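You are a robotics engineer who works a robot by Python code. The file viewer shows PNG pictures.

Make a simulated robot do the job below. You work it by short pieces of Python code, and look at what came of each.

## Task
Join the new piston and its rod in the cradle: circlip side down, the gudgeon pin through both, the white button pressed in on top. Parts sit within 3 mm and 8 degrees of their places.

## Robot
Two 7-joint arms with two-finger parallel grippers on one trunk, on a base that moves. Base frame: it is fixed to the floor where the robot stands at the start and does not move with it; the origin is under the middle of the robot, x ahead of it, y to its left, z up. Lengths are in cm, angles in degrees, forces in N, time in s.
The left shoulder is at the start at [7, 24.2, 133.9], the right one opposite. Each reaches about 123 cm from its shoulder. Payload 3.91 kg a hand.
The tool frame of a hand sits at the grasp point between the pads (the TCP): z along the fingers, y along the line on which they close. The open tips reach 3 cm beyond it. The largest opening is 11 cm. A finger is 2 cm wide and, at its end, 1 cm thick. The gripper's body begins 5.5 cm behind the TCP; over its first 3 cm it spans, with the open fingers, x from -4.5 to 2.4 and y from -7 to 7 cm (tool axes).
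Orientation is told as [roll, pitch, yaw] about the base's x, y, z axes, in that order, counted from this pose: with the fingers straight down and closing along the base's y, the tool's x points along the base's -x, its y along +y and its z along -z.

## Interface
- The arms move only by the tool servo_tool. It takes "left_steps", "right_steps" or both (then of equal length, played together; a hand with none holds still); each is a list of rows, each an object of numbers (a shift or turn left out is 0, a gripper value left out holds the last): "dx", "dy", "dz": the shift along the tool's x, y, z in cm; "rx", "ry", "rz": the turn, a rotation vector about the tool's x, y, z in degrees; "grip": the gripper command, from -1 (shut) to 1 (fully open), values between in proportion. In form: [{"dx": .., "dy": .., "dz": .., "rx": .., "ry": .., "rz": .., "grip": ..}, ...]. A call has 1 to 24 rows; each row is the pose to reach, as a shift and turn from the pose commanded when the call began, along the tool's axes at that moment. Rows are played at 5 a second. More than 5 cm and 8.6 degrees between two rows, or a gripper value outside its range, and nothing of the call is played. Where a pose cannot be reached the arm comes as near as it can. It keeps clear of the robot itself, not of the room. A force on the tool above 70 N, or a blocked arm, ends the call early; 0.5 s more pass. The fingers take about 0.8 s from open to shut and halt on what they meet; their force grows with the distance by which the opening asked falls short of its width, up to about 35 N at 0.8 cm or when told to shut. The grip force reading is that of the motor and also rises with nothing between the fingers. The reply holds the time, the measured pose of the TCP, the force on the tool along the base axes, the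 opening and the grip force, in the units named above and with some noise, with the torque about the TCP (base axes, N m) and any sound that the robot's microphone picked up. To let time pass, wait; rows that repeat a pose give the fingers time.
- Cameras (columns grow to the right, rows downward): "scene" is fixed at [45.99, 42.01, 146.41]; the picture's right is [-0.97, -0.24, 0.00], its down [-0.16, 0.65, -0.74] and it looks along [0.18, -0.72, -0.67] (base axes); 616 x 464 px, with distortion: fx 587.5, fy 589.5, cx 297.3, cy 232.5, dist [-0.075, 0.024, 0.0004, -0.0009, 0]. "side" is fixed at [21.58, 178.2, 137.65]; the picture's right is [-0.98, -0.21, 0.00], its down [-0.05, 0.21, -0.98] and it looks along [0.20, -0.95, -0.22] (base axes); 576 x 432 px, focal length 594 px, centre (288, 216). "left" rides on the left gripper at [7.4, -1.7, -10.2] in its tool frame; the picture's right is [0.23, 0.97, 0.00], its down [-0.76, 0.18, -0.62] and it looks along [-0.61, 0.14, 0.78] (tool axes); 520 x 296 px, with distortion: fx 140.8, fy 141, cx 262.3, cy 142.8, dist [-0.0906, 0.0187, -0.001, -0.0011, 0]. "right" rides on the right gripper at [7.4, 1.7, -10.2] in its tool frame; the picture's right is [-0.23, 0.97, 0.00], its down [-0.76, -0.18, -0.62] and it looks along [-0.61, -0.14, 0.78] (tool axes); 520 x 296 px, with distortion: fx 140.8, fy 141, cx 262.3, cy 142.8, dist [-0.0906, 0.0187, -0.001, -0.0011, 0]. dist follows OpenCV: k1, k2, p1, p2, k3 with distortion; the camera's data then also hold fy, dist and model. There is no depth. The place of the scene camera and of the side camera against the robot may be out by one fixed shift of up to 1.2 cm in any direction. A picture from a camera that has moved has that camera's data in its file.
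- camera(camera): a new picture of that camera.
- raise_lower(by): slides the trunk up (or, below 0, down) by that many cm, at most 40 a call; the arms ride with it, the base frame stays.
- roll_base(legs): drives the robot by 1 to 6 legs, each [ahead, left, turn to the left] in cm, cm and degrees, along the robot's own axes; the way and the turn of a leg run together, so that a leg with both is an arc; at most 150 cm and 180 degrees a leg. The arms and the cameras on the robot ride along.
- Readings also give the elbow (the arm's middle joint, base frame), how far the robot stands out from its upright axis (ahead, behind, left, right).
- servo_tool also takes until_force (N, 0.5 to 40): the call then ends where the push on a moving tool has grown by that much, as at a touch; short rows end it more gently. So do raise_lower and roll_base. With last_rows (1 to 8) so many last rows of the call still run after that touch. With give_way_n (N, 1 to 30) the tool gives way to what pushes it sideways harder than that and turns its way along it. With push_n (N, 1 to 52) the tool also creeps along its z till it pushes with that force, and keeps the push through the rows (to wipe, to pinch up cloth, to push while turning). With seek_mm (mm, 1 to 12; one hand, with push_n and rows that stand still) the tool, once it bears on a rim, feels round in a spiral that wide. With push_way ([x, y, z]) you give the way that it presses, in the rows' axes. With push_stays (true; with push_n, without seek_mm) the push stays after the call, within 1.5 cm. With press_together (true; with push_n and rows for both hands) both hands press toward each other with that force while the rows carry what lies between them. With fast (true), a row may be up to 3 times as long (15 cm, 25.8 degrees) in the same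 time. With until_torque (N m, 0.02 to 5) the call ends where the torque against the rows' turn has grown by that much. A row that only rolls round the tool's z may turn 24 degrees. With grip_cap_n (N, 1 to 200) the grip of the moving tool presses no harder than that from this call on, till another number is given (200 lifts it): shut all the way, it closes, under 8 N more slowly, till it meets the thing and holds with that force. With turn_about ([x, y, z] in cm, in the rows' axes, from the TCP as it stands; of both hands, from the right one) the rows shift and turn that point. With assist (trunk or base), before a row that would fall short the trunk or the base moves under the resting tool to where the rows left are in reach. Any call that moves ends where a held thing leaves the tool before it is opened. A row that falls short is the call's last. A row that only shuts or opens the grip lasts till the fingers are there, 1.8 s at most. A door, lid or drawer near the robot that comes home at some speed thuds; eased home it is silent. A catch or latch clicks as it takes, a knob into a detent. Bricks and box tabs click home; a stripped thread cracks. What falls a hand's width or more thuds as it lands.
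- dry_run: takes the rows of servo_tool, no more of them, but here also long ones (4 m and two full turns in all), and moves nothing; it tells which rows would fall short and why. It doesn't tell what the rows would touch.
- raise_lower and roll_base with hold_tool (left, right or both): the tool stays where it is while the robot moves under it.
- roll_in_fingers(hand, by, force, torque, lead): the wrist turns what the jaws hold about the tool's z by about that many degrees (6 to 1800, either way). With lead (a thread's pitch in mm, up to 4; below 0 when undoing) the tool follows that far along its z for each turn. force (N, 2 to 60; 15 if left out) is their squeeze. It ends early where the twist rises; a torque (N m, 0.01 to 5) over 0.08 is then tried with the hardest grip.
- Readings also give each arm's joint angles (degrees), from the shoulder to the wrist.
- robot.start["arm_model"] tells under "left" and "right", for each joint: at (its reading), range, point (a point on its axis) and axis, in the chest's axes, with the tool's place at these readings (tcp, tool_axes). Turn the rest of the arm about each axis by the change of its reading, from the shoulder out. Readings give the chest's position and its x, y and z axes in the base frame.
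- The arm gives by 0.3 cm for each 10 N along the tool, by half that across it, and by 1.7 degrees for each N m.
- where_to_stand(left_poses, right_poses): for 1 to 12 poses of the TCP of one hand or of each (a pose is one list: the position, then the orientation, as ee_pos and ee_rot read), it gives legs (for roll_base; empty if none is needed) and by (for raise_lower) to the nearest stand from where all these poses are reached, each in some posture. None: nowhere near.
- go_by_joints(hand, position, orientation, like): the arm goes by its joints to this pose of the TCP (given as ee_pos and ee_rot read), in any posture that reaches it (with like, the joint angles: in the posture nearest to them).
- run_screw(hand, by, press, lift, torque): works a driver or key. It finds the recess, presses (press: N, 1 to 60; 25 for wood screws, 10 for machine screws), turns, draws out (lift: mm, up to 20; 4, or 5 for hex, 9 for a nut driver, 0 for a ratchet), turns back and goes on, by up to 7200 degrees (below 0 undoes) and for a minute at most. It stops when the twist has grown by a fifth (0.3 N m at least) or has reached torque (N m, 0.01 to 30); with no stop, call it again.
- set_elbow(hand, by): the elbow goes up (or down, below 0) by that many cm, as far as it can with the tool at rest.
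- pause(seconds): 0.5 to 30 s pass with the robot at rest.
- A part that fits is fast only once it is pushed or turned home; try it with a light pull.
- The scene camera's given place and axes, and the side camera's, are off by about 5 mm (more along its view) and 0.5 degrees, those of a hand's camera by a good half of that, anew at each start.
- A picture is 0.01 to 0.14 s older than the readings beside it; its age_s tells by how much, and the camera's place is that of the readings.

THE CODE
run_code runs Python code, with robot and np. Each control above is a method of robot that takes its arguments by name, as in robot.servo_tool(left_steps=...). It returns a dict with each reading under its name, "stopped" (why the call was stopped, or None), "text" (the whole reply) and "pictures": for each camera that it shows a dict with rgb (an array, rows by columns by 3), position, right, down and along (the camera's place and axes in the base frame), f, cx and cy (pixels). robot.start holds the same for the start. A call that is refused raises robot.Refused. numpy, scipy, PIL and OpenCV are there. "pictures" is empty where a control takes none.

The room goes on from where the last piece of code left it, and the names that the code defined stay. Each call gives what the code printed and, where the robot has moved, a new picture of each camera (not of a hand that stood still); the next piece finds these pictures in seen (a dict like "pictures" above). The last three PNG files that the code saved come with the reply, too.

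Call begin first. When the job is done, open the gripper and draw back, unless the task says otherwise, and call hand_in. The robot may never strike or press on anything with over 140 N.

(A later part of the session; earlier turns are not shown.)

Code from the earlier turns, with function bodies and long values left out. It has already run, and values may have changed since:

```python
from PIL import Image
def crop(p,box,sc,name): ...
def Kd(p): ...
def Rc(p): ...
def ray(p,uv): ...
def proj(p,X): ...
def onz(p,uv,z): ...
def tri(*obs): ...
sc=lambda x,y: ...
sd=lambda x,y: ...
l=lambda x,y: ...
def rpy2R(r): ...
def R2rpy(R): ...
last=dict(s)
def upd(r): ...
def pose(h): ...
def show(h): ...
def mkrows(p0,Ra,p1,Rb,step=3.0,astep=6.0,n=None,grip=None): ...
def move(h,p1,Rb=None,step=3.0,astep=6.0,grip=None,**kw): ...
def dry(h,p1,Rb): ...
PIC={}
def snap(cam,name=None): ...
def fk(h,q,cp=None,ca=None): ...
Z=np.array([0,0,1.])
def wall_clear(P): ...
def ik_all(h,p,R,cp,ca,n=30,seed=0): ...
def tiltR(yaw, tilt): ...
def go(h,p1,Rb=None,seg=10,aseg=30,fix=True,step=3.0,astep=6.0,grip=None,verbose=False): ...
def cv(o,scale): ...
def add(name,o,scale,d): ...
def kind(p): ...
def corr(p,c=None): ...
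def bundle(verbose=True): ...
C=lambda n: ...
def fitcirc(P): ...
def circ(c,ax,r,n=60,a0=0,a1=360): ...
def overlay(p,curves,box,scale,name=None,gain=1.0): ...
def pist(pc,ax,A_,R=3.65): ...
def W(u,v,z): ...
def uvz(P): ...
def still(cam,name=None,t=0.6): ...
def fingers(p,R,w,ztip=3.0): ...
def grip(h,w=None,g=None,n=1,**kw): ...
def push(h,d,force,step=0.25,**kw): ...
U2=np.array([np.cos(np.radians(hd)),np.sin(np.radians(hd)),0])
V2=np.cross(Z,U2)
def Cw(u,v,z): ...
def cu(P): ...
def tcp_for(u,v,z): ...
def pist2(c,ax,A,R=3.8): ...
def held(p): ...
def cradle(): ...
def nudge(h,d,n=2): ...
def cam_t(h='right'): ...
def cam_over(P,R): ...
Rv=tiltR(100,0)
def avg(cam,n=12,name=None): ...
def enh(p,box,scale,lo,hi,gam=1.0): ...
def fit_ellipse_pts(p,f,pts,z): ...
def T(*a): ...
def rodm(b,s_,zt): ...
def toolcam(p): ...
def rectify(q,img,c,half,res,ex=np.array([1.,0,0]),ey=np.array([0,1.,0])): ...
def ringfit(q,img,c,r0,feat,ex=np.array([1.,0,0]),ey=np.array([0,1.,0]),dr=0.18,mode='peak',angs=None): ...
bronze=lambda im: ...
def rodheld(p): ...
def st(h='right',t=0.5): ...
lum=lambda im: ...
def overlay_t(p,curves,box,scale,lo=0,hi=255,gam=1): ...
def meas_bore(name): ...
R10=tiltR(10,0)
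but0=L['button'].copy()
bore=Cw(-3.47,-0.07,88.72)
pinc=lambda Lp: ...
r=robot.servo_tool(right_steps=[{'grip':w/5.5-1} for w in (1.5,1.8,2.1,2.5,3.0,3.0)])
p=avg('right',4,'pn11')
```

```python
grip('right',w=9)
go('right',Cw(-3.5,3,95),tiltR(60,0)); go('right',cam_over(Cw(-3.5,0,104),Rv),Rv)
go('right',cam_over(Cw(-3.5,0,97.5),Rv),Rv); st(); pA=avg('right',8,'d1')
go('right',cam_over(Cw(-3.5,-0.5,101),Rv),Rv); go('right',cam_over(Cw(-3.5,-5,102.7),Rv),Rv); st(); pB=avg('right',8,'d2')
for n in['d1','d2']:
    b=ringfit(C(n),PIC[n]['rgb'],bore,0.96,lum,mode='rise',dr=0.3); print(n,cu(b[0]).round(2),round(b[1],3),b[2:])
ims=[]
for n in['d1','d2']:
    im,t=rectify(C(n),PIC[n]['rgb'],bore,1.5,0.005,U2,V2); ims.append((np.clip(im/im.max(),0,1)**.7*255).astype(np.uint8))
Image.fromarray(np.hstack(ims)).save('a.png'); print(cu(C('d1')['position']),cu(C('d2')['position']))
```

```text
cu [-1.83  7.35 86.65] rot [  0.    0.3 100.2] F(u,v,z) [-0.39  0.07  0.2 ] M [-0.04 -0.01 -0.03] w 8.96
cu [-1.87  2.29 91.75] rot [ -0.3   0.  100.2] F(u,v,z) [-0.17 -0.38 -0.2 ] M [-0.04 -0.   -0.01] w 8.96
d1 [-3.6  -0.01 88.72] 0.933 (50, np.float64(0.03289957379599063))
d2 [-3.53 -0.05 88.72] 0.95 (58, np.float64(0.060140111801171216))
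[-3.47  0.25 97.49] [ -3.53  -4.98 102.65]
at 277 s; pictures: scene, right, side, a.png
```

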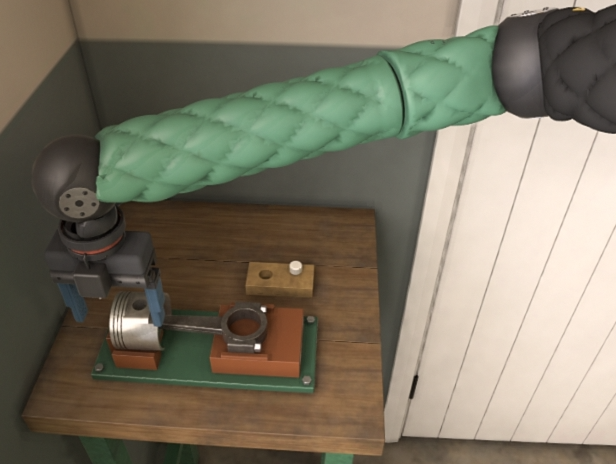

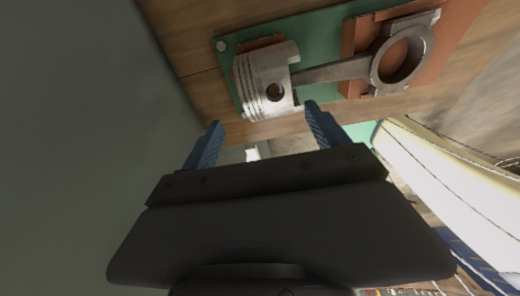

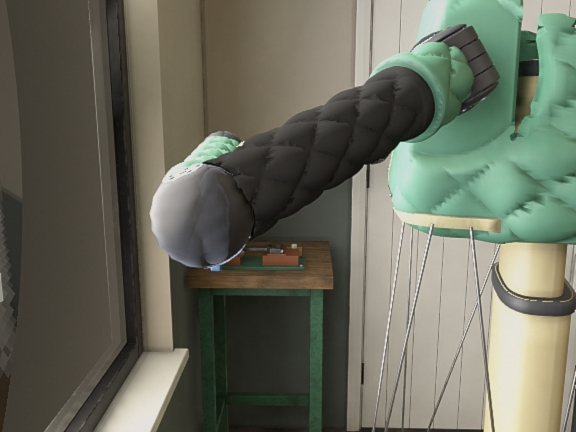

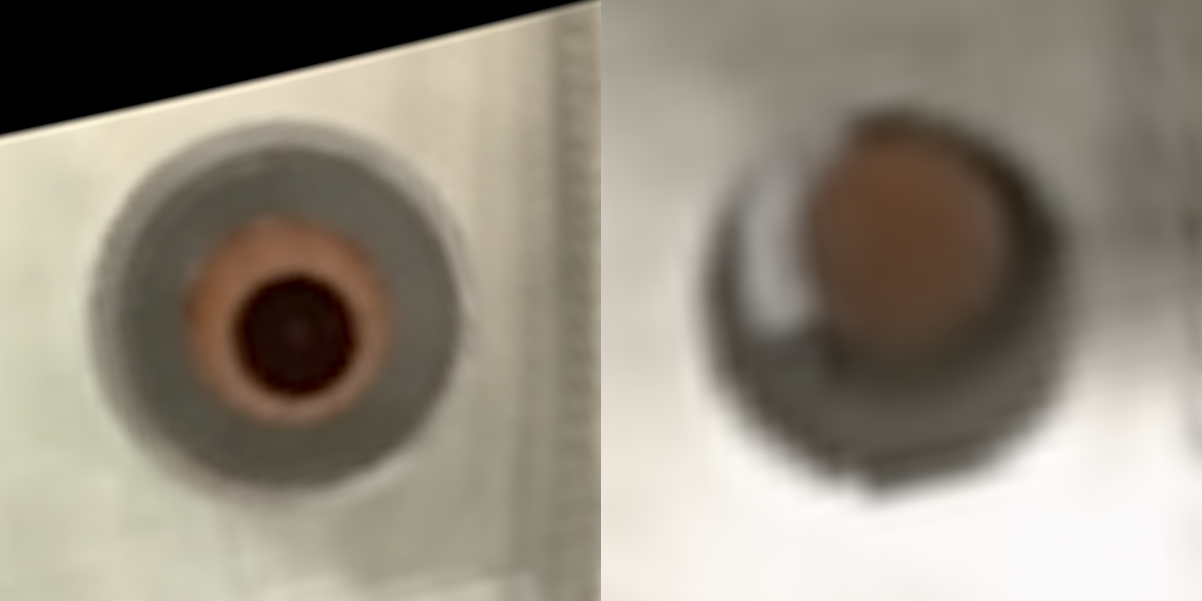

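```python
go('right',Cw(-5,0,97),Rv); grip('right',w=4.5)
go('right',Cw(-14,-8,96),tiltR(55,0)); go('right',Cw(-17,-14.5,91),R10); go('right',Cw(-17,-14.5,88),R10); st()
p=avg('right',4,'b1')
go('right',but0*[1,1,0]+Z*88,R10); st()
p=avg('right',4,'b2')
white=lambda im:im[...,2]
for n in['pn1','pn2','b1','b2','p3','p4']:
    b=ringfit(C(n),PIC[n]['rgb'],but0-Z*0.15,1.0,white,mode='fall',dr=0.3); print(n,cu(b[0]).round(2),round(b[1],3),b[2:])
overlay(PIC['b1'],[circ(but0,Z,.97),circ(but0-Z*1.14,Z,.97)],(225,20,305,100),8,'a.png');overlay(PIC['b2'],[circ(but0,Z,.97),circ(but0-Z*1.14,Z,.97)],(225,75,305,155),8,'b.png')
```

```text
cu [-17.1  -14.64  87.96] rot [ 0.   0.  10.2] F(u,v,z) [-0.2   0.03 -0.2 ] M [ 0.03 -0.02  0.01] w 4.46
cu [-22.7  -14.11  88.04] rot [ 0.   0.  10.2] F(u,v,z) [ 0.   0.  -0.7] M [0.01 0.02 0.01] w 4.46
pn1 [-22.89 -14.01  83.09] 0.988 (40, np.float64(0.03423968726966905))
pn2 [-22.77 -14.03  83.09] 0.967 (60, np.float64(0.038131416699318826))
b1 [-22.83 -14.14  83.09] 0.955 (60, np.float64(0.016049694986389244))
b2 [-22.8  -14.05  83.09] 0.968 (56, np.float64(0.05020763067454415))
p3 [-22.67 -13.85  83.09] 0.934 (60, np.float64(0.030470209103389465))
p4 [-22.61 -13.91  83.09] 0.908 (60, np.float64(0.021624842538366294))
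at 288 s; pictures: scene, right, side, a.png, b.png
```

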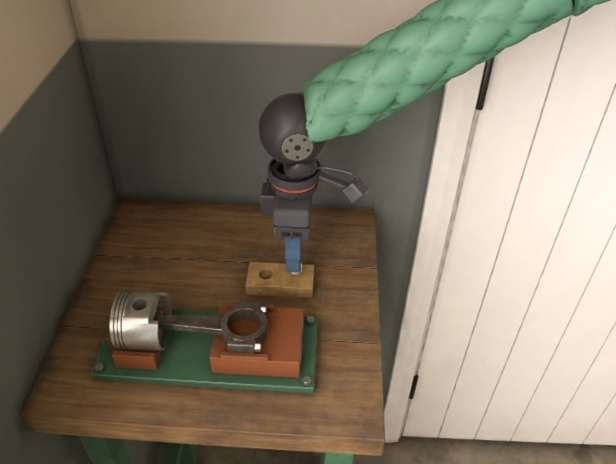

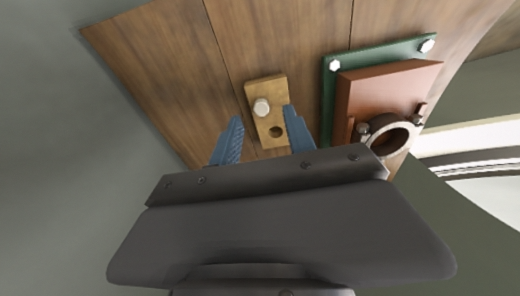

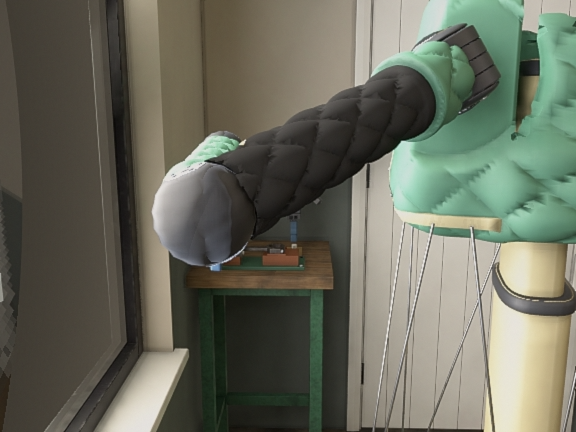

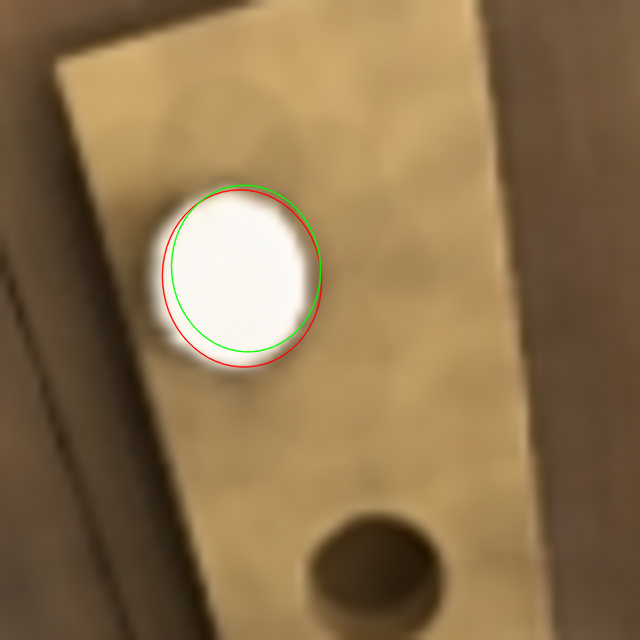

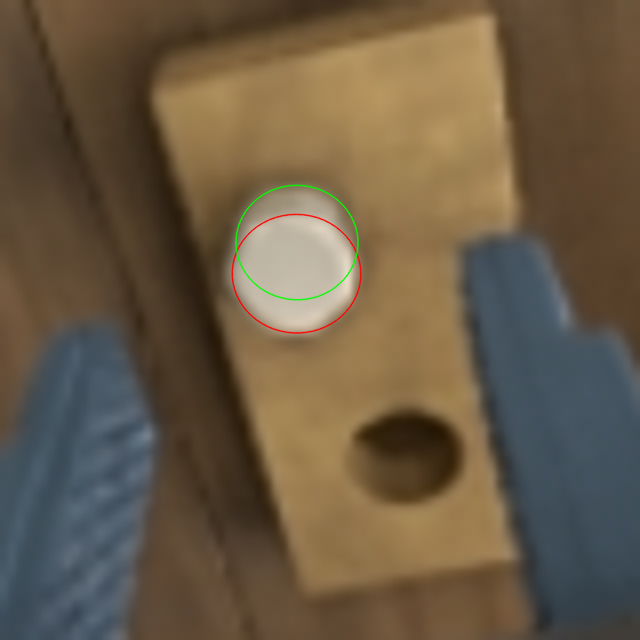

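```python
bxy=Cw(-22.82,-14.03,0)
grip('right',w=3.6)
go('right',bxy+Z*86.0,R10,step=1); st()
r=push('right',-Z*1.4,3,step=0.08); print(r['stopped']); zb=pose('right')[0][2]; st(); print(zb)
```

```text
cu [-22.74 -14.14  86.06] rot [ 0.4 -0.4  9.7] F(u,v,z) [ 0.65 -0.32  0.7 ] M [ 0.03 -0.01  0.01] w 3.63
stopped in row 16 (right hand): the force on the tool changed by as much as was asked; the commanded pose now lies on the row's line, as far along as the tool got
cu [-22.71 -13.98  84.9 ] rot [ 0.4 -0.4  9.7] F(u,v,z) [ 1.22 -0.01 -0.2 ] M [-0.01  0.    0.  ] w 3.63
84.9
at 295 s; pictures: scene, right, side
```

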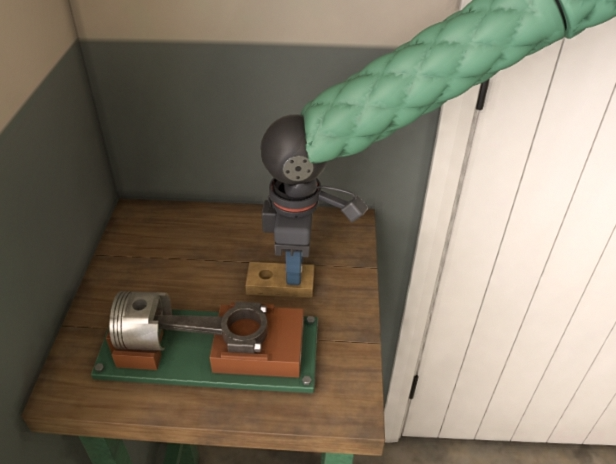

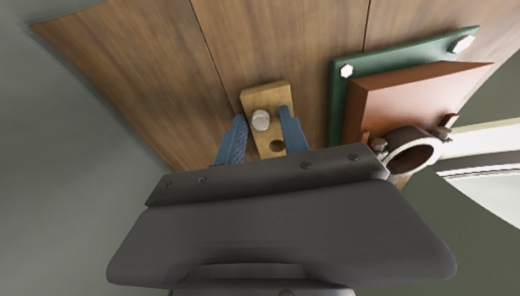

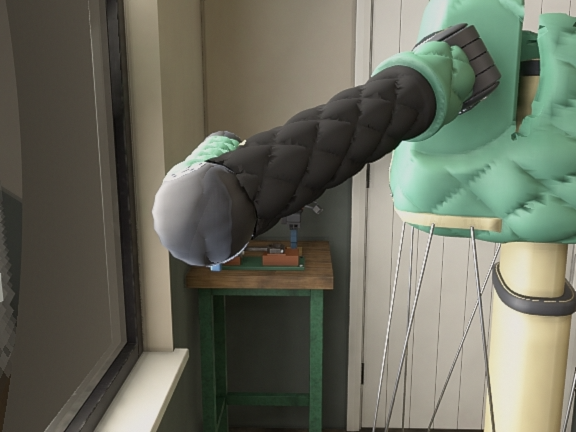

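```python
nudge('right',Z*0.58-U2*0.08,n=3); st()
grip('right',w=2.6); grip('right',g=-1,n=4,grip_cap_n=25); st()
p=avg('right',4,'b3'); bp0,bR0=pose('right')
nudge('right',Z*3,n=6); st(); p=avg('right',6,'b4'); PIC['sc18']=avg('scene',4)
bx=(235,90,295,150)
Image.fromarray(np.hstack([enh(PIC[n],bx,7,0,255,.9) for n in('b3','b4')]+[enh(PIC['sc18'],(265,225,325,285),7,0,255,.9)])).save('a.png')
```

```text
cu [-22.64 -14.09  85.47] rot [ 0.4 -0.4  9.7] F(u,v,z) [-0.36  0.27 -0.5 ] M [0.03 0.01 0.01] w 3.63
cu [-22.67 -14.09  85.47] rot [ 0.2 -0.1 10.1] F(u,v,z) [-0.08  0.72  0.2 ] M [-0.01 -0.01  0.04] w 1.72
cu [-22.81 -14.07  88.48] rot [ 0.2 -0.1 10.1] F(u,v,z) [0.19 0.48 0.8 ] M [ 0.03 -0.01  0.  ] w 1.72
at 301 s; pictures: scene, right, side, a.png
```

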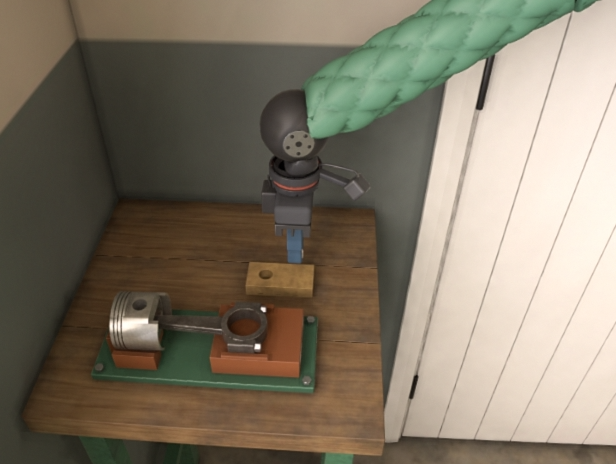

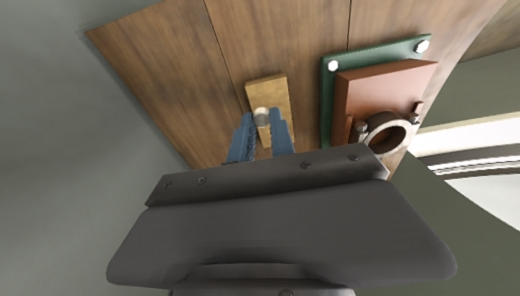

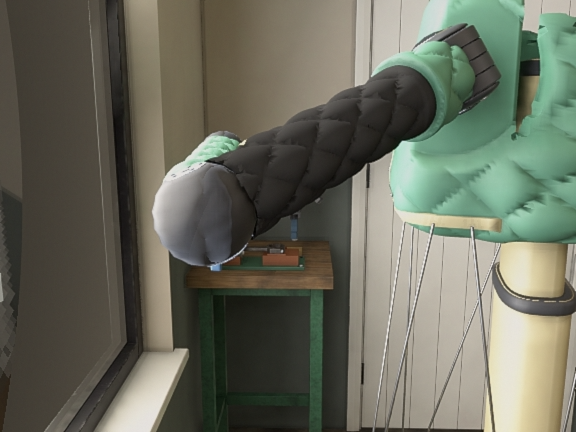

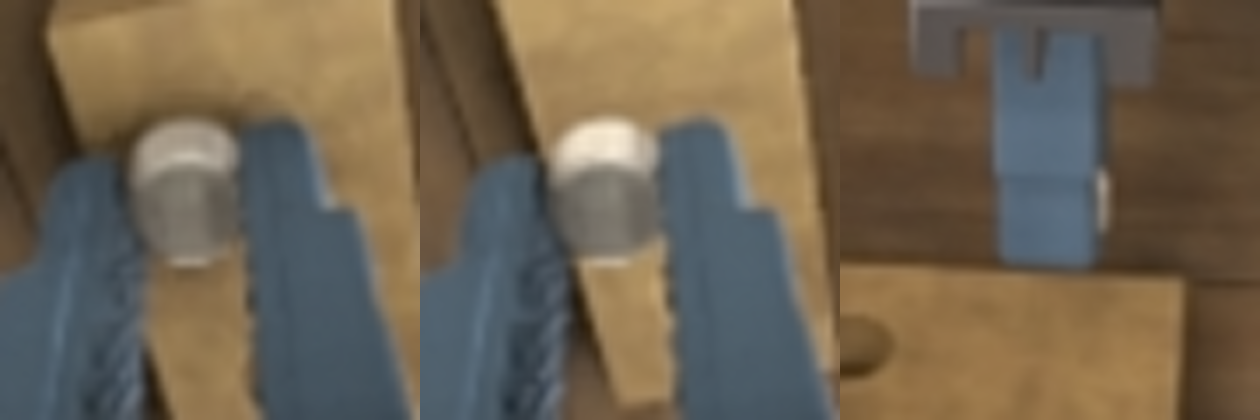

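```python
p=PIC['b4']; q=toolcam(p); fp=cv((235,90),7)
btop=onz(q,fp(185,207),2.27); print(btop)
bore=Cw(-3.51,-0.07,88.72)
go('right',Cw(-20,-12,96),R10); go('right',bore*[1,1,0]+Z*96,R10)
go('right',bore*[1,1,0]-U2*0.05*-1+Z*93.3,R10,step=1); st()
p=avg('right',8,'b5'); PIC['sc19']=avg('scene',8)
b0=p['R'].T@(bore-p['tcp']); print(b0)
bc=lambda:[circ(btop,Z,.95),circ(btop+Z*1.2,Z,.95)]
bx=(242,92,282,137)
Image.fromarray(np.hstack([enh(p,bx,15,0,255,.9),overlay_t(p,bc()+[circ(b0,Z,.96)],bx,15,0,255,.9)])).save('a.png')
overlay(PIC['sc19'],[c@p['R'].T+p['tcp'] for c in bc()]+[circ(bore,Z,.96)]+fingers(p['tcp'],p['R'],1.8),(115,272,170,327),16,'b.png',1.2)
```

```text
[ 0.23 -0.07  2.27]
cu [-3.33 -0.11 93.2 ] rot [0.  0.1 9.9] F(u,v,z) [ 0.34 -0.36 -0.2 ] M [ 0.01 -0.04  0.  ] w 1.72
[0.17 0.04 4.48]
at 307 s; pictures: scene, right, side, a.png, b.png
```

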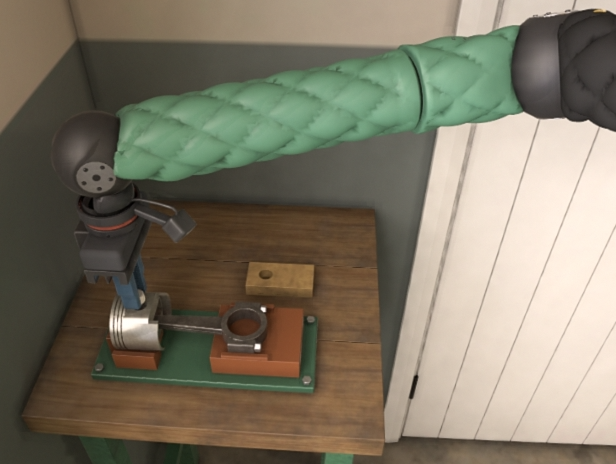

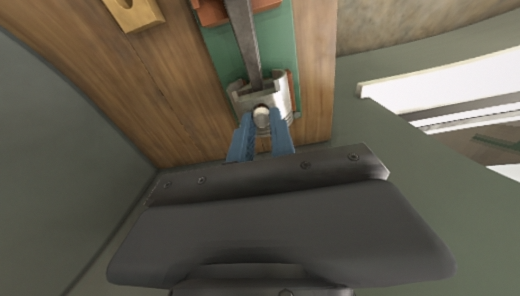

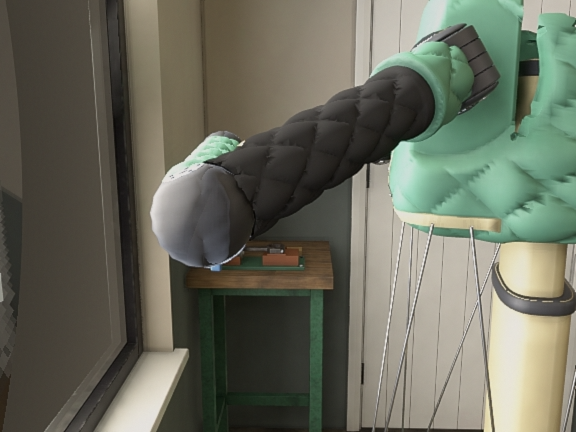

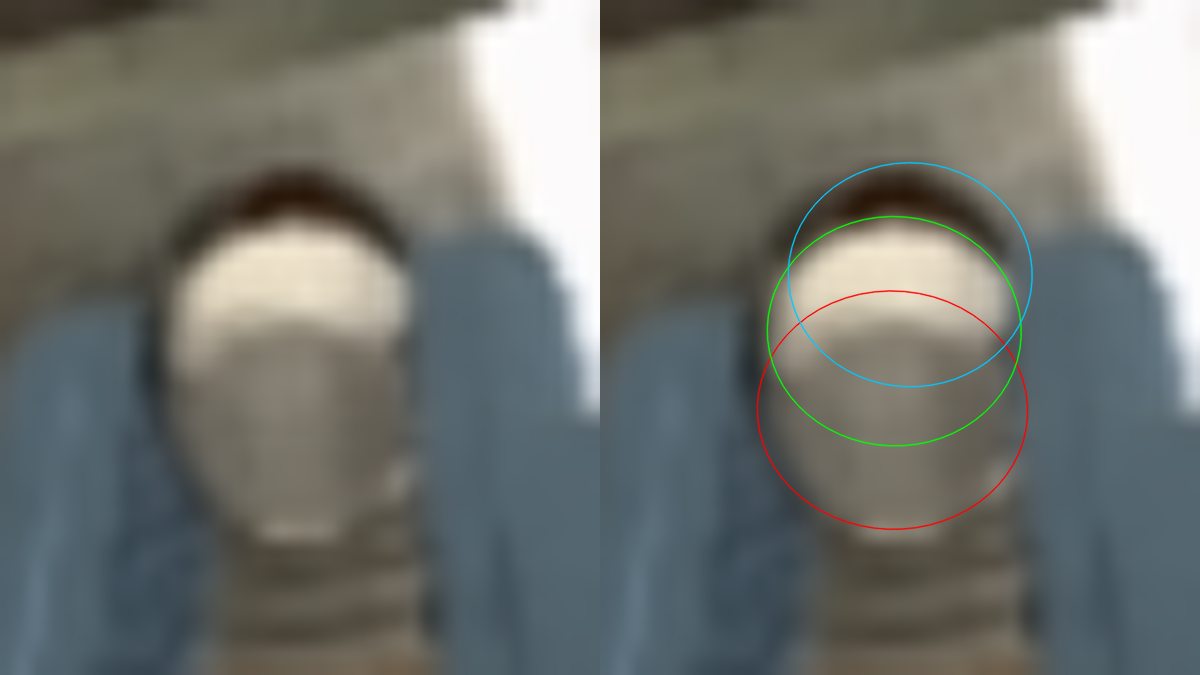

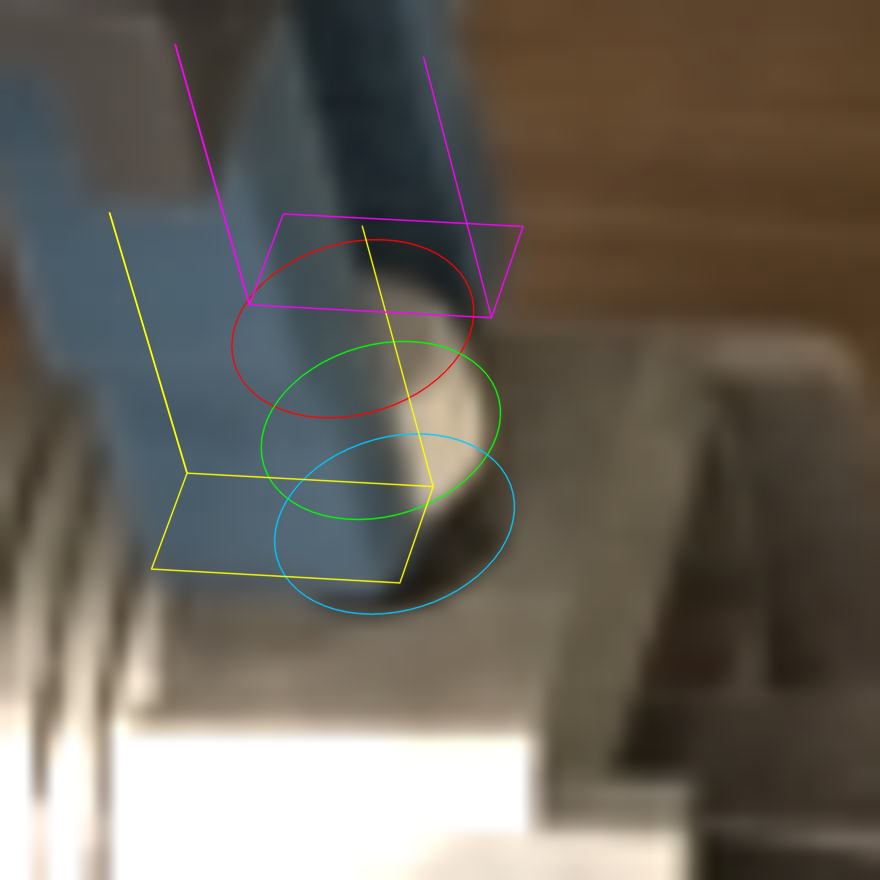

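```python
r=push('right',-Z*0.7,4,step=0.1); print(r['stopped']); st()
p=avg('right',6,'b6')
r=push('right',-Z*0.72,5,step=0.04); print(r['stopped']); st()
p=avg('right',6,'b7'); PIC['sc20']=avg('scene',6)
Image.fromarray(np.hstack([enh(PIC['b6'],bx,11,0,255,.9),enh(p,bx,11,0,255,.9),enh(PIC['sc20'],(120,280,165,325),11,0,230,.9)])).save('a.png')
```

```text
None
cu [-3.18  0.05 92.52] rot [0.  0.1 9.9] F(u,v,z) [-0.06  0.21  0.1 ] M [-0.03 -0.02  0.01] w 1.72
stopped in row 11 (right hand): the force on the tool changed by as much as was asked; the commanded pose now lies on the row's line, as far along as the tool got
cu [-3.26 -0.09 92.26] rot [0.  0.1 9.9] F(u,v,z) [-0.26  0.86  0.9 ] M [-0.03 -0.   -0.02] w 1.75
at 312 s; pictures: scene, right, side, a.png
```

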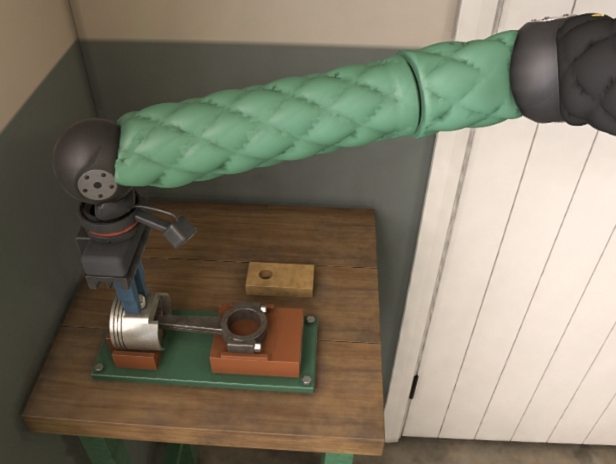

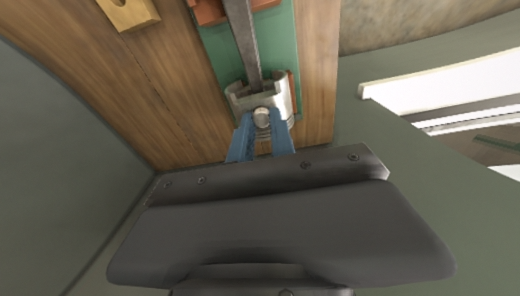

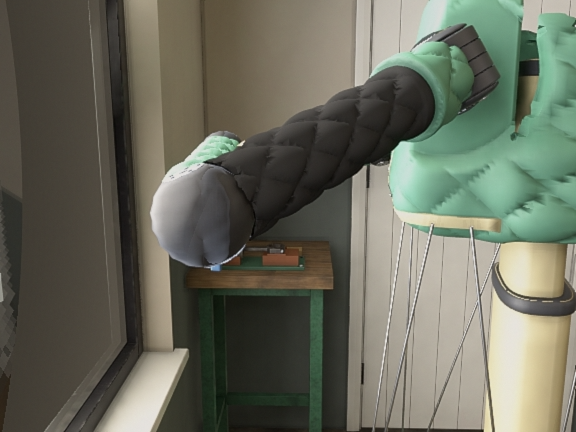

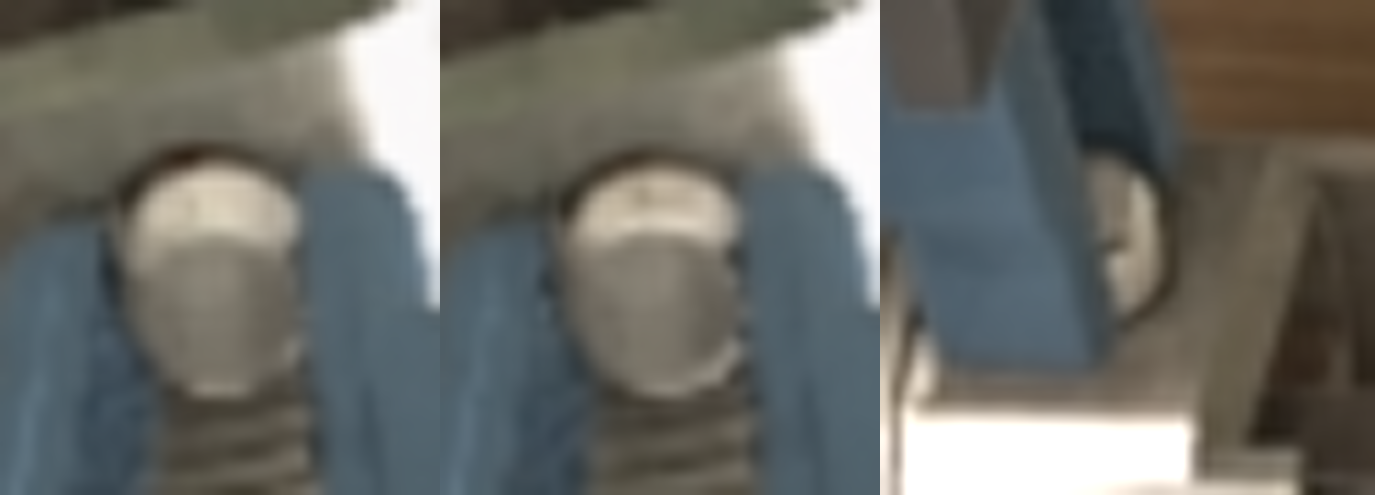

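```python
nudge('right',Z*0.3); nudge('right',-U2*0.15); st()
p=avg('right',10,'b8'); PIC['sc21']=avg('scene',10)
Image.fromarray(np.hstack([enh(PIC['b6'],bx,11,0,255,.9),enh(p,bx,11,0,255,.9),enh(PIC['sc21'],(120,280,165,325),11,0,230,.9)])).save('a.png')
for n in ['b5','b6','b7','b8']: print(n,PIC[n]['rgb'][100:131,260:264].mean((1,2)).round(0))
```

```text
cu [-3.5  -0.07 92.53] rot [0.  0.1 9.9] F(u,v,z) [ 0.19  0.48 -0.2 ] M [-0.03  0.01 -0.04] w 1.75
b5 [102. 100.  98.  59.  30.  27.  74. 154. 214. 216. 214. 213. 195. 150. 121. 113. 115. 116. 113. 110. 105. 105. 103. 103. 102. 100. 106. 114.  73.
  64.  60.]
b6 [105. 100.  96.  91.  86.  56.  71. 136. 189. 192. 194. 196. 190. 150. 123. 116. 118. 119. 116. 112. 107. 107. 104. 103. 102. 102. 108. 115.  66.
  54.  65.]
b7 [105. 103.  99.  92.  89.  70.  64. 110. 161. 159. 158. 184. 188. 137. 115. 116. 117. 117. 115. 112. 107. 106. 105. 104. 104. 104. 109. 111.  65.
  58.  53.]
b8 [102.  99.  92.  89.  86.  56.  57. 111. 156. 147. 147. 182. 189. 136. 115. 115. 116. 117. 115. 110. 105. 105. 103. 103. 102. 102. 112. 126.  72.
  58.  63.]
at 314 s; pictures: scene, right, side, a.png
```

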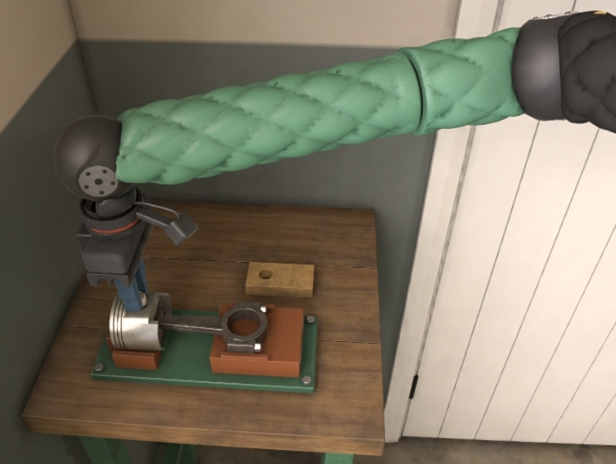

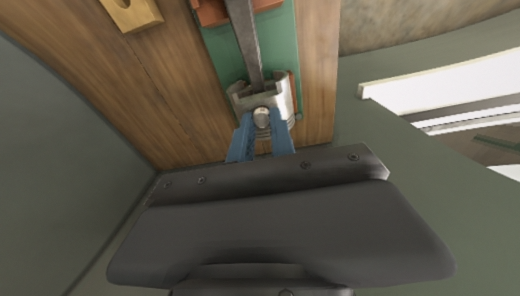

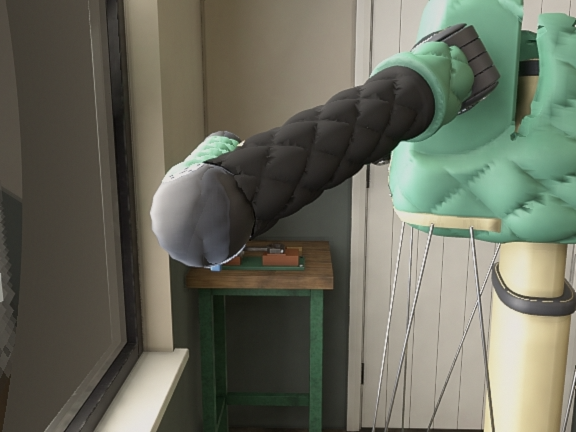

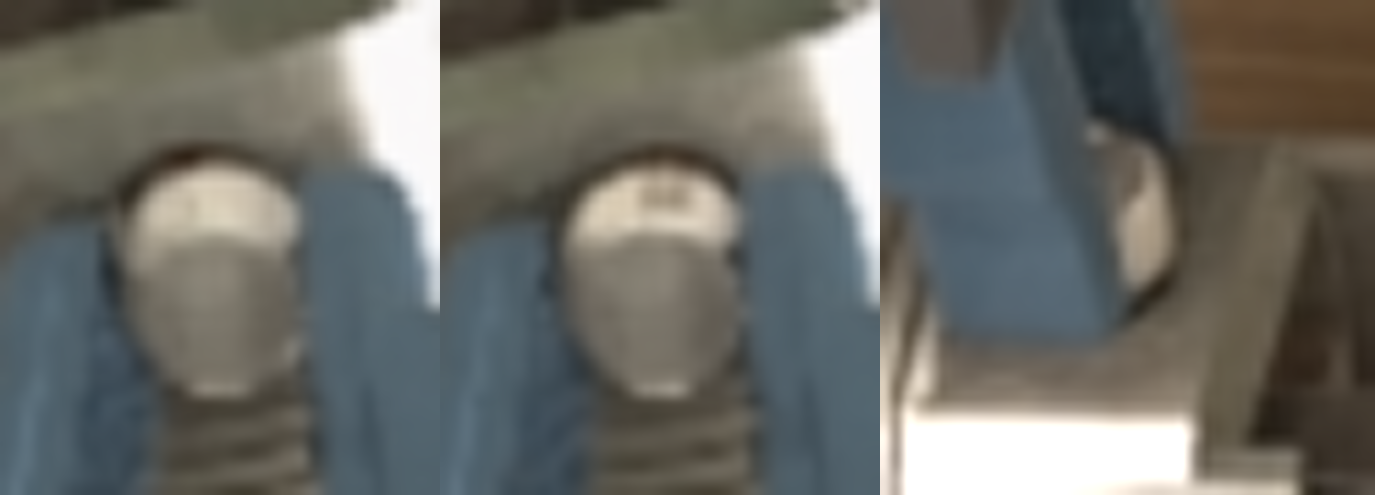

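```python
nudge('right',V2*0.03)
r=push('right',-Z*0.72,5,step=0.04); print(r['stopped']); print(cu(pose('right')[0])); st()
p=avg('right',8,'b9'); PIC['sc22']=avg('scene',8)
Image.fromarray(np.hstack([enh(PIC['b7'],bx,11,0,255,.9),enh(p,bx,11,0,255,.9),enh(PIC['sc22'],(120,280,165,325),11,0,230,.9)])).save('a.png')
for n in ['b9']: print(n,PIC[n]['rgb'][100:131,260:264].mean((1,2)).round(0))
```

```text
stopped in row 18 (right hand): the force on the tool changed by as much as was asked; the commanded pose now lies on the row's line, as far along as the tool got
[-3.57 -0.05 91.99]
cu [-3.58 -0.04 91.99] rot [-0.1  0.1  9.9] F(u,v,z) [ 0.39 -0.68  0.  ] M [-0.04  0.01 -0.02] w 1.75
b9 [ 92.  94.  98.  96.  89.  83.  79.  97. 131. 149. 159. 186. 188. 134. 113. 114. 115. 115. 113. 110. 105. 104. 104. 103. 103. 104. 107. 106.  55.
  47.  62.]
at 320 s; pictures: scene, right, side, a.png
```

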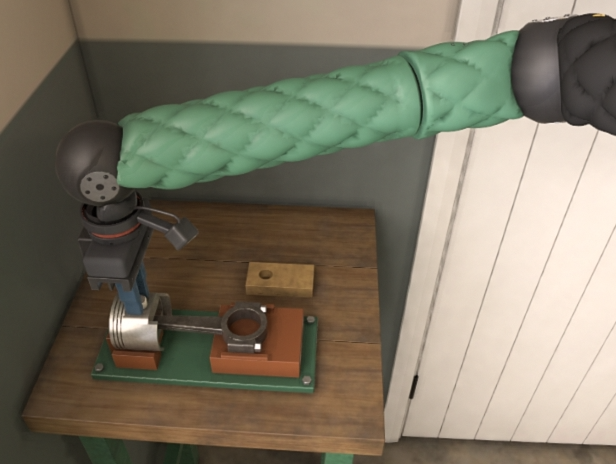

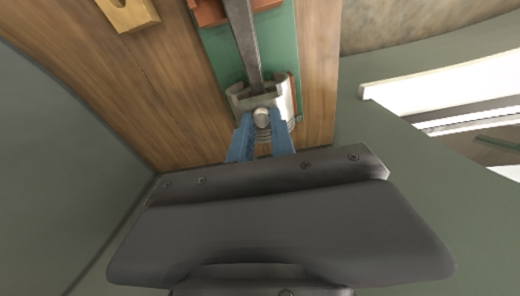

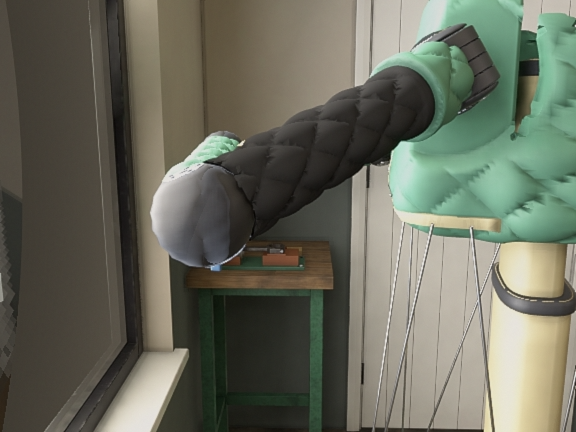

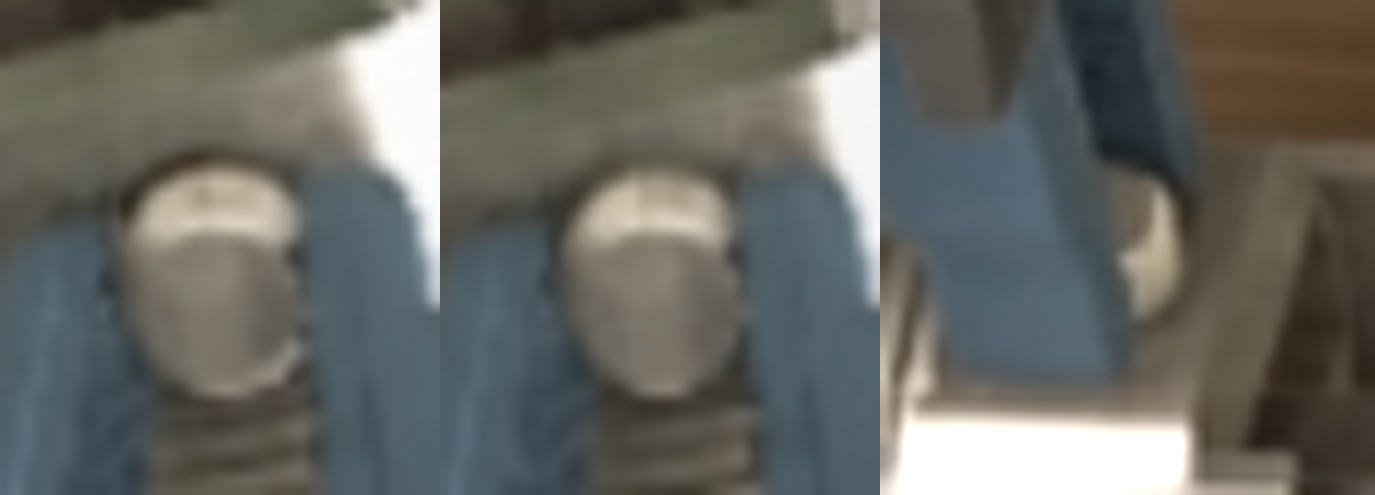

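```python
for i in range(8):
    nudge('right',-Z*0.1); st()
    if last['right_ft_force'][2]>22 or pose('right')[0][2]<91.76: break
p=avg('right',8,'b10'); PIC['sc23']=avg('scene',8)
Image.fromarray(np.hstack([enh(PIC['b9'],bx,11,0,255,.9),enh(p,bx,11,0,255,.9),enh(PIC['sc23'],(120,280,165,325),11,0,230,.9)])).save('a.png')
for n in ['b10']: print(n,PIC[n]['rgb'][100:131,260:264].mean((1,2)).round(0))
```

```text
cu [-3.54 -0.05 92.  ] rot [0.  0.2 9.9] F(u,v,z) [-1.99 -0.36  3.1 ] M [ 0.    0.06 -0.04] w 1.75
cu [-3.57 -0.05 91.97] rot [0.  0.1 9.9] F(u,v,z) [-1.43 -0.05  1.9 ] M [0.01 0.02 0.01] w 1.75
cu [-3.57 -0.06 91.94] rot [0.  0.1 9.9] F(u,v,z) [-0.26  0.86  4.6 ] M [0.02 0.03 0.01] w 1.75
cu [-3.41 -0.04 91.98] rot [0.  0.  9.9] F(u,v,z) [-1.56 -0.23  5.8 ] M [ 0.05  0.01 -0.02] w 1.75
cu [-3.43 -0.17 91.8 ] rot [0.  0.1 9.9] F(u,v,z) [-0.46  0.28  7.9 ] M [ 0.02  0.06 -0.01] w 1.75
cu [-3.43 -0.17 91.8 ] rot [0.  0.1 9.9] F(u,v,z) [-1.05  0.39  7.8 ] M [ 0.01  0.06 -0.04] w 1.75
cu [-3.37  0.01 91.75] rot [0.  0.1 9.9] F(u,v,z) [-0.75  0.34  9.9 ] M [ 0.03  0.05 -0.01] w 1.75
b10 [ 85.  89.  93.  96.  91.  84.  78.  74.  97. 143. 160. 192. 196. 135. 111. 113. 114. 115. 113. 109. 105. 104. 103. 103. 103. 103. 106. 104.  54.
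  48.  54.]
at 327 s; pictures: scene, side, a.png
```

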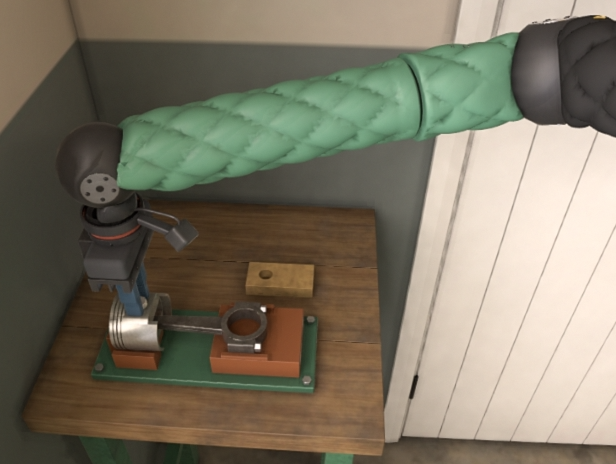

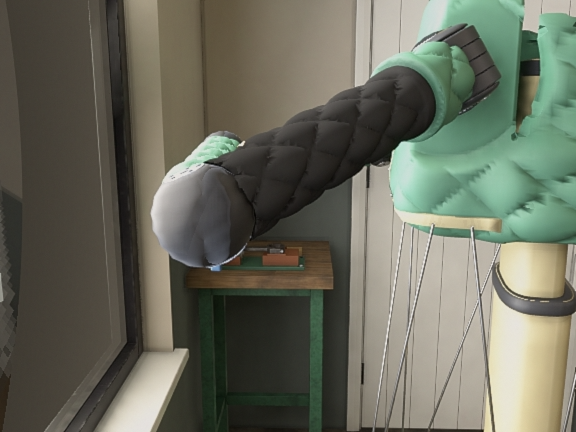

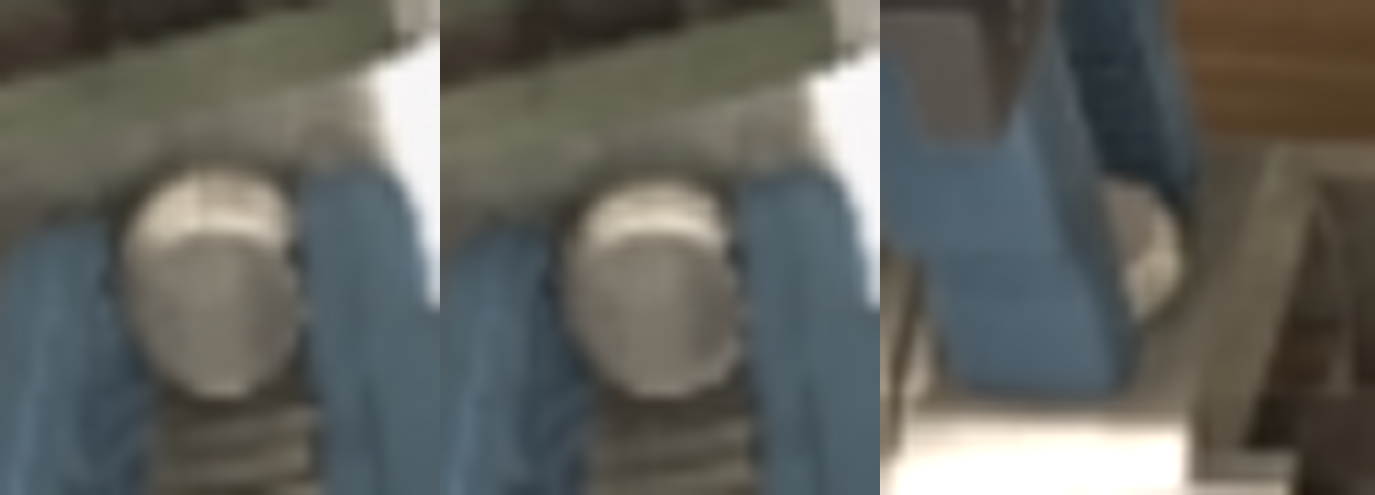

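```python
nudge('right',Z*0.3); st()
upd(robot.servo_tool(right_steps=[{'grip':w/5.5-1} for w in (1.5,1.8,2.1,2.5,3.2,3.2)])); st()
nudge('right',Z*3.0,n=5); st(); p=avg('right',8,'b11'); PIC['sc24']=avg('scene',8)
grip('right',g=-1,n=3,grip_cap_n=15)
go('right',Cw(-3.55,-0.07,93.2),R10,step=0.6); st()
r=push('right',-Z*1.2,3,step=0.06); print(r['stopped']); st()
Image.fromarray(np.hstack([enh(PIC['b11'],(242,80,282,125),11,0,255,.9),enh(PIC['sc24'],(120,280,165,325),11,0,230,.9)])).save('a.png')
```

```text
cu [-3.39  0.05 91.76] rot [-0.2  0.   9.9] F(u,v,z) [ 0.59 -2.44  2.6 ] M [-0.1  -0.06 -0.03] w 1.75
cu [-3.53  0.03 91.83] rot [ 0.  -0.1 10.1] F(u,v,z) [0.18 1.59 2.9 ] M [-0.03 -0.07  0.01] w 3.18
cu [-3.35  0.01 94.7 ] rot [ 0.1  0.  10.1] F(u,v,z) [0.43 0.13 0.9 ] M [ 0.02 -0.01  0.01] w 3.18
cu [-3.65 -0.13 93.23] rot [0.2 0.  9.9] F(u,v,z) [-0.08  0.12  0.4 ] M [-0.01  0.01 -0.02] w 0.01
stopped in row 12 (right hand): the force on the tool changed by as much as was asked; the commanded pose now lies on the row's line, as far along as the tool got
cu [-3.71  0.02 92.64] rot [0.2 0.  9.9] F(u,v,z) [-0.65  0.32  0.5 ] M [-0.01 -0.01 -0.02] w 0.01
at 340 s; pictures: scene, right, side, a.png
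```

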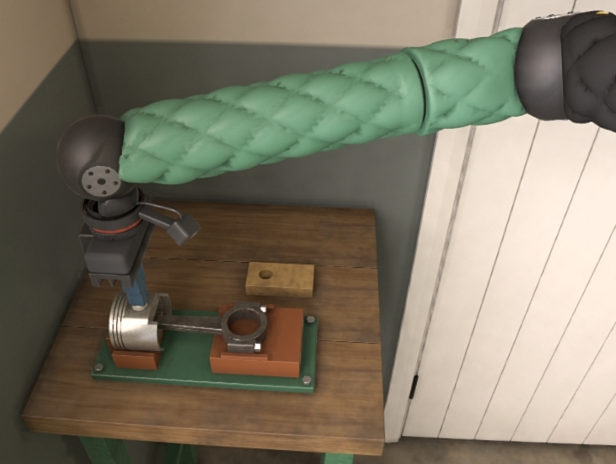

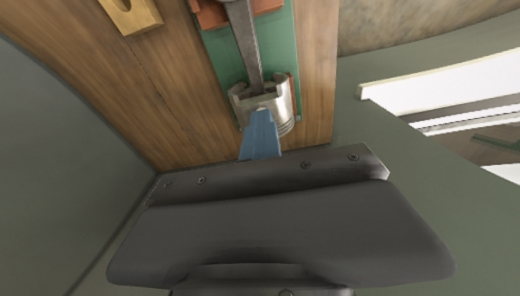

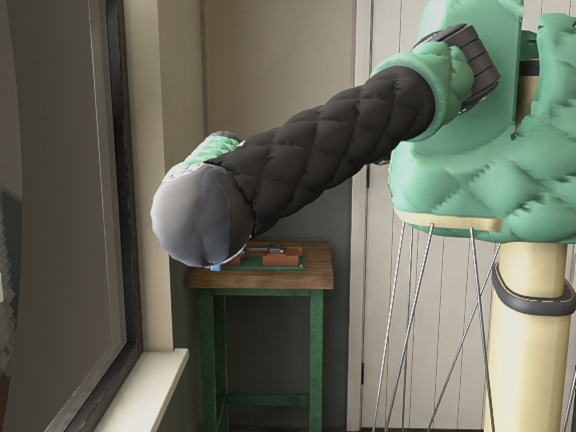

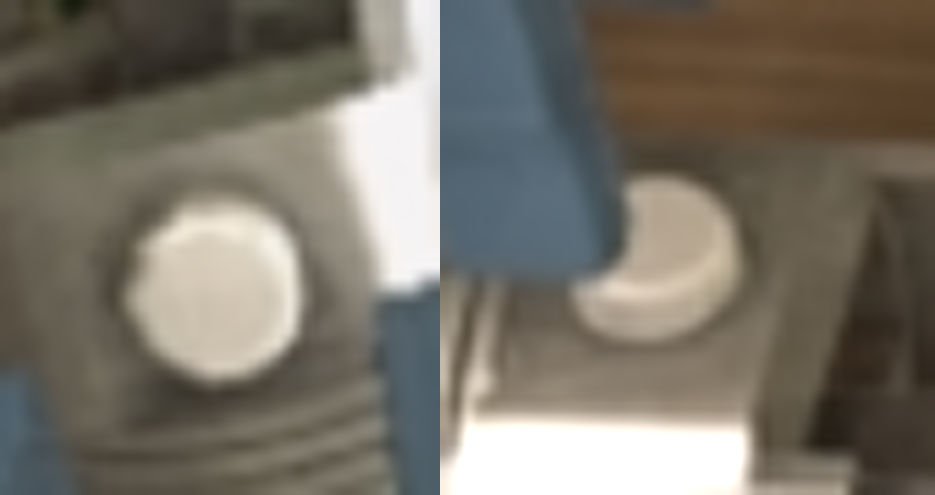

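```python
nudge('right',U2*0.1)
for i in range(16):
    nudge('right',-Z*0.15); st()
    if last['right_ft_force'][2]>33 or last['stopped']: break
PIC['sc25']=avg('scene',8); p=avg('right',6,'b12')
Image.fromarray(np.hstack([enh(p,(242,90,282,135),11,0,255,.9),enh(PIC['sc25'],(120,280,165,325),11,0,230,.9)])).save('a.png')
```

```text
cu [-3.58 -0.13 92.55] rot [0.2 0.  9.9] F(u,v,z) [ 0.49 -0.7   1.6 ] M [0. 0. 0.] w 0.01
cu [-3.62 -0.13 92.55] rot [ 0.1 -0.2  9.9] F(u,v,z) [2.32 0.5  3.5 ] M [ 0.03 -0.08  0.  ] w 0.01
cu [-3.57 -0.13 92.5 ] rot [ 0.1 -0.1  9.9] F(u,v,z) [-0.74  0.43  6.8 ] M [ 0.05 -0.01  0.02] w 0.01
cu [-3.67 -0.13 92.39] rot [ 0.2  0.  10.1] F(u,v,z) [-0.98  0.17  7.4 ] M [ 0.02  0.05 -0.01] w 0.01
cu [-3.57 -0.21 92.27] rot [-0.1  0.1 10. ] F(u,v,z) [-0.36 -0.34  6.3 ] M [-0.    0.03 -0.01] w 0.01
cu [-3.65 -0.2  92.14] rot [-0.1  0.2 10. ] F(u,v,z) [-2.44 -0.59  9.2 ] M [ 0.02  0.13 -0.02] w 0.01
cu [-3.69 -0.19 92.14] rot [-0.1  0.1 10. ] F(u,v,z) [-1.91 -0.48 10.6 ] M [-0.01  0.05  0.03] w 0.01
cu [-3.68 -0.19 92.13] rot [-0.1  0.1 10. ] F(u,v,z) [-2.27 -0.21 14.1 ] M [-0.03  0.08 -0.03] w 0.01
cu [-3.68 -0.19 92.13] rot [-0.2  0.1 10. ] F(u,v,z) [-2.16 -0.74 16.8 ] M [-0.02  0.07  0.01] w 0.01
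cu [-3.68 -0.19 92.13] rot [-0.2  0.1 10. ] F(u,v,z) [-3.88 -1.85 21.1 ] M [0.05 0.08 0.01] w 0.01
cu [-3.69 -0.19 92.13] rot [-0.2  0.  10. ] F(u,v,z) [-0.6  -1.11 21.7 ] M [0.03 0.12 0.  ] w 0.01
cu [-3.69 -0.19 92.13] rot [-0.1 -0.1 10. ] F(u,v,z) [-1.18 -0.91 27.  ] M [ 0.01  0.07 -0.02] w 0.01
cu [-3.67 -0.19 92.13] rot [-0.2  0.2 10. ] F(u,v,z) [-5.6  -0.64 29.4 ] M [0.02 0.17 0.01] w 0.01
cu [-3.66 -0.18 92.13] rot [-0.2  0.3 10. ] F(u,v,z) [-6.68 -1.06 36.4 ] M [0.05 0.28 0.01] w 0.01
at 356 s; pictures: scene, right, side, a.png
```

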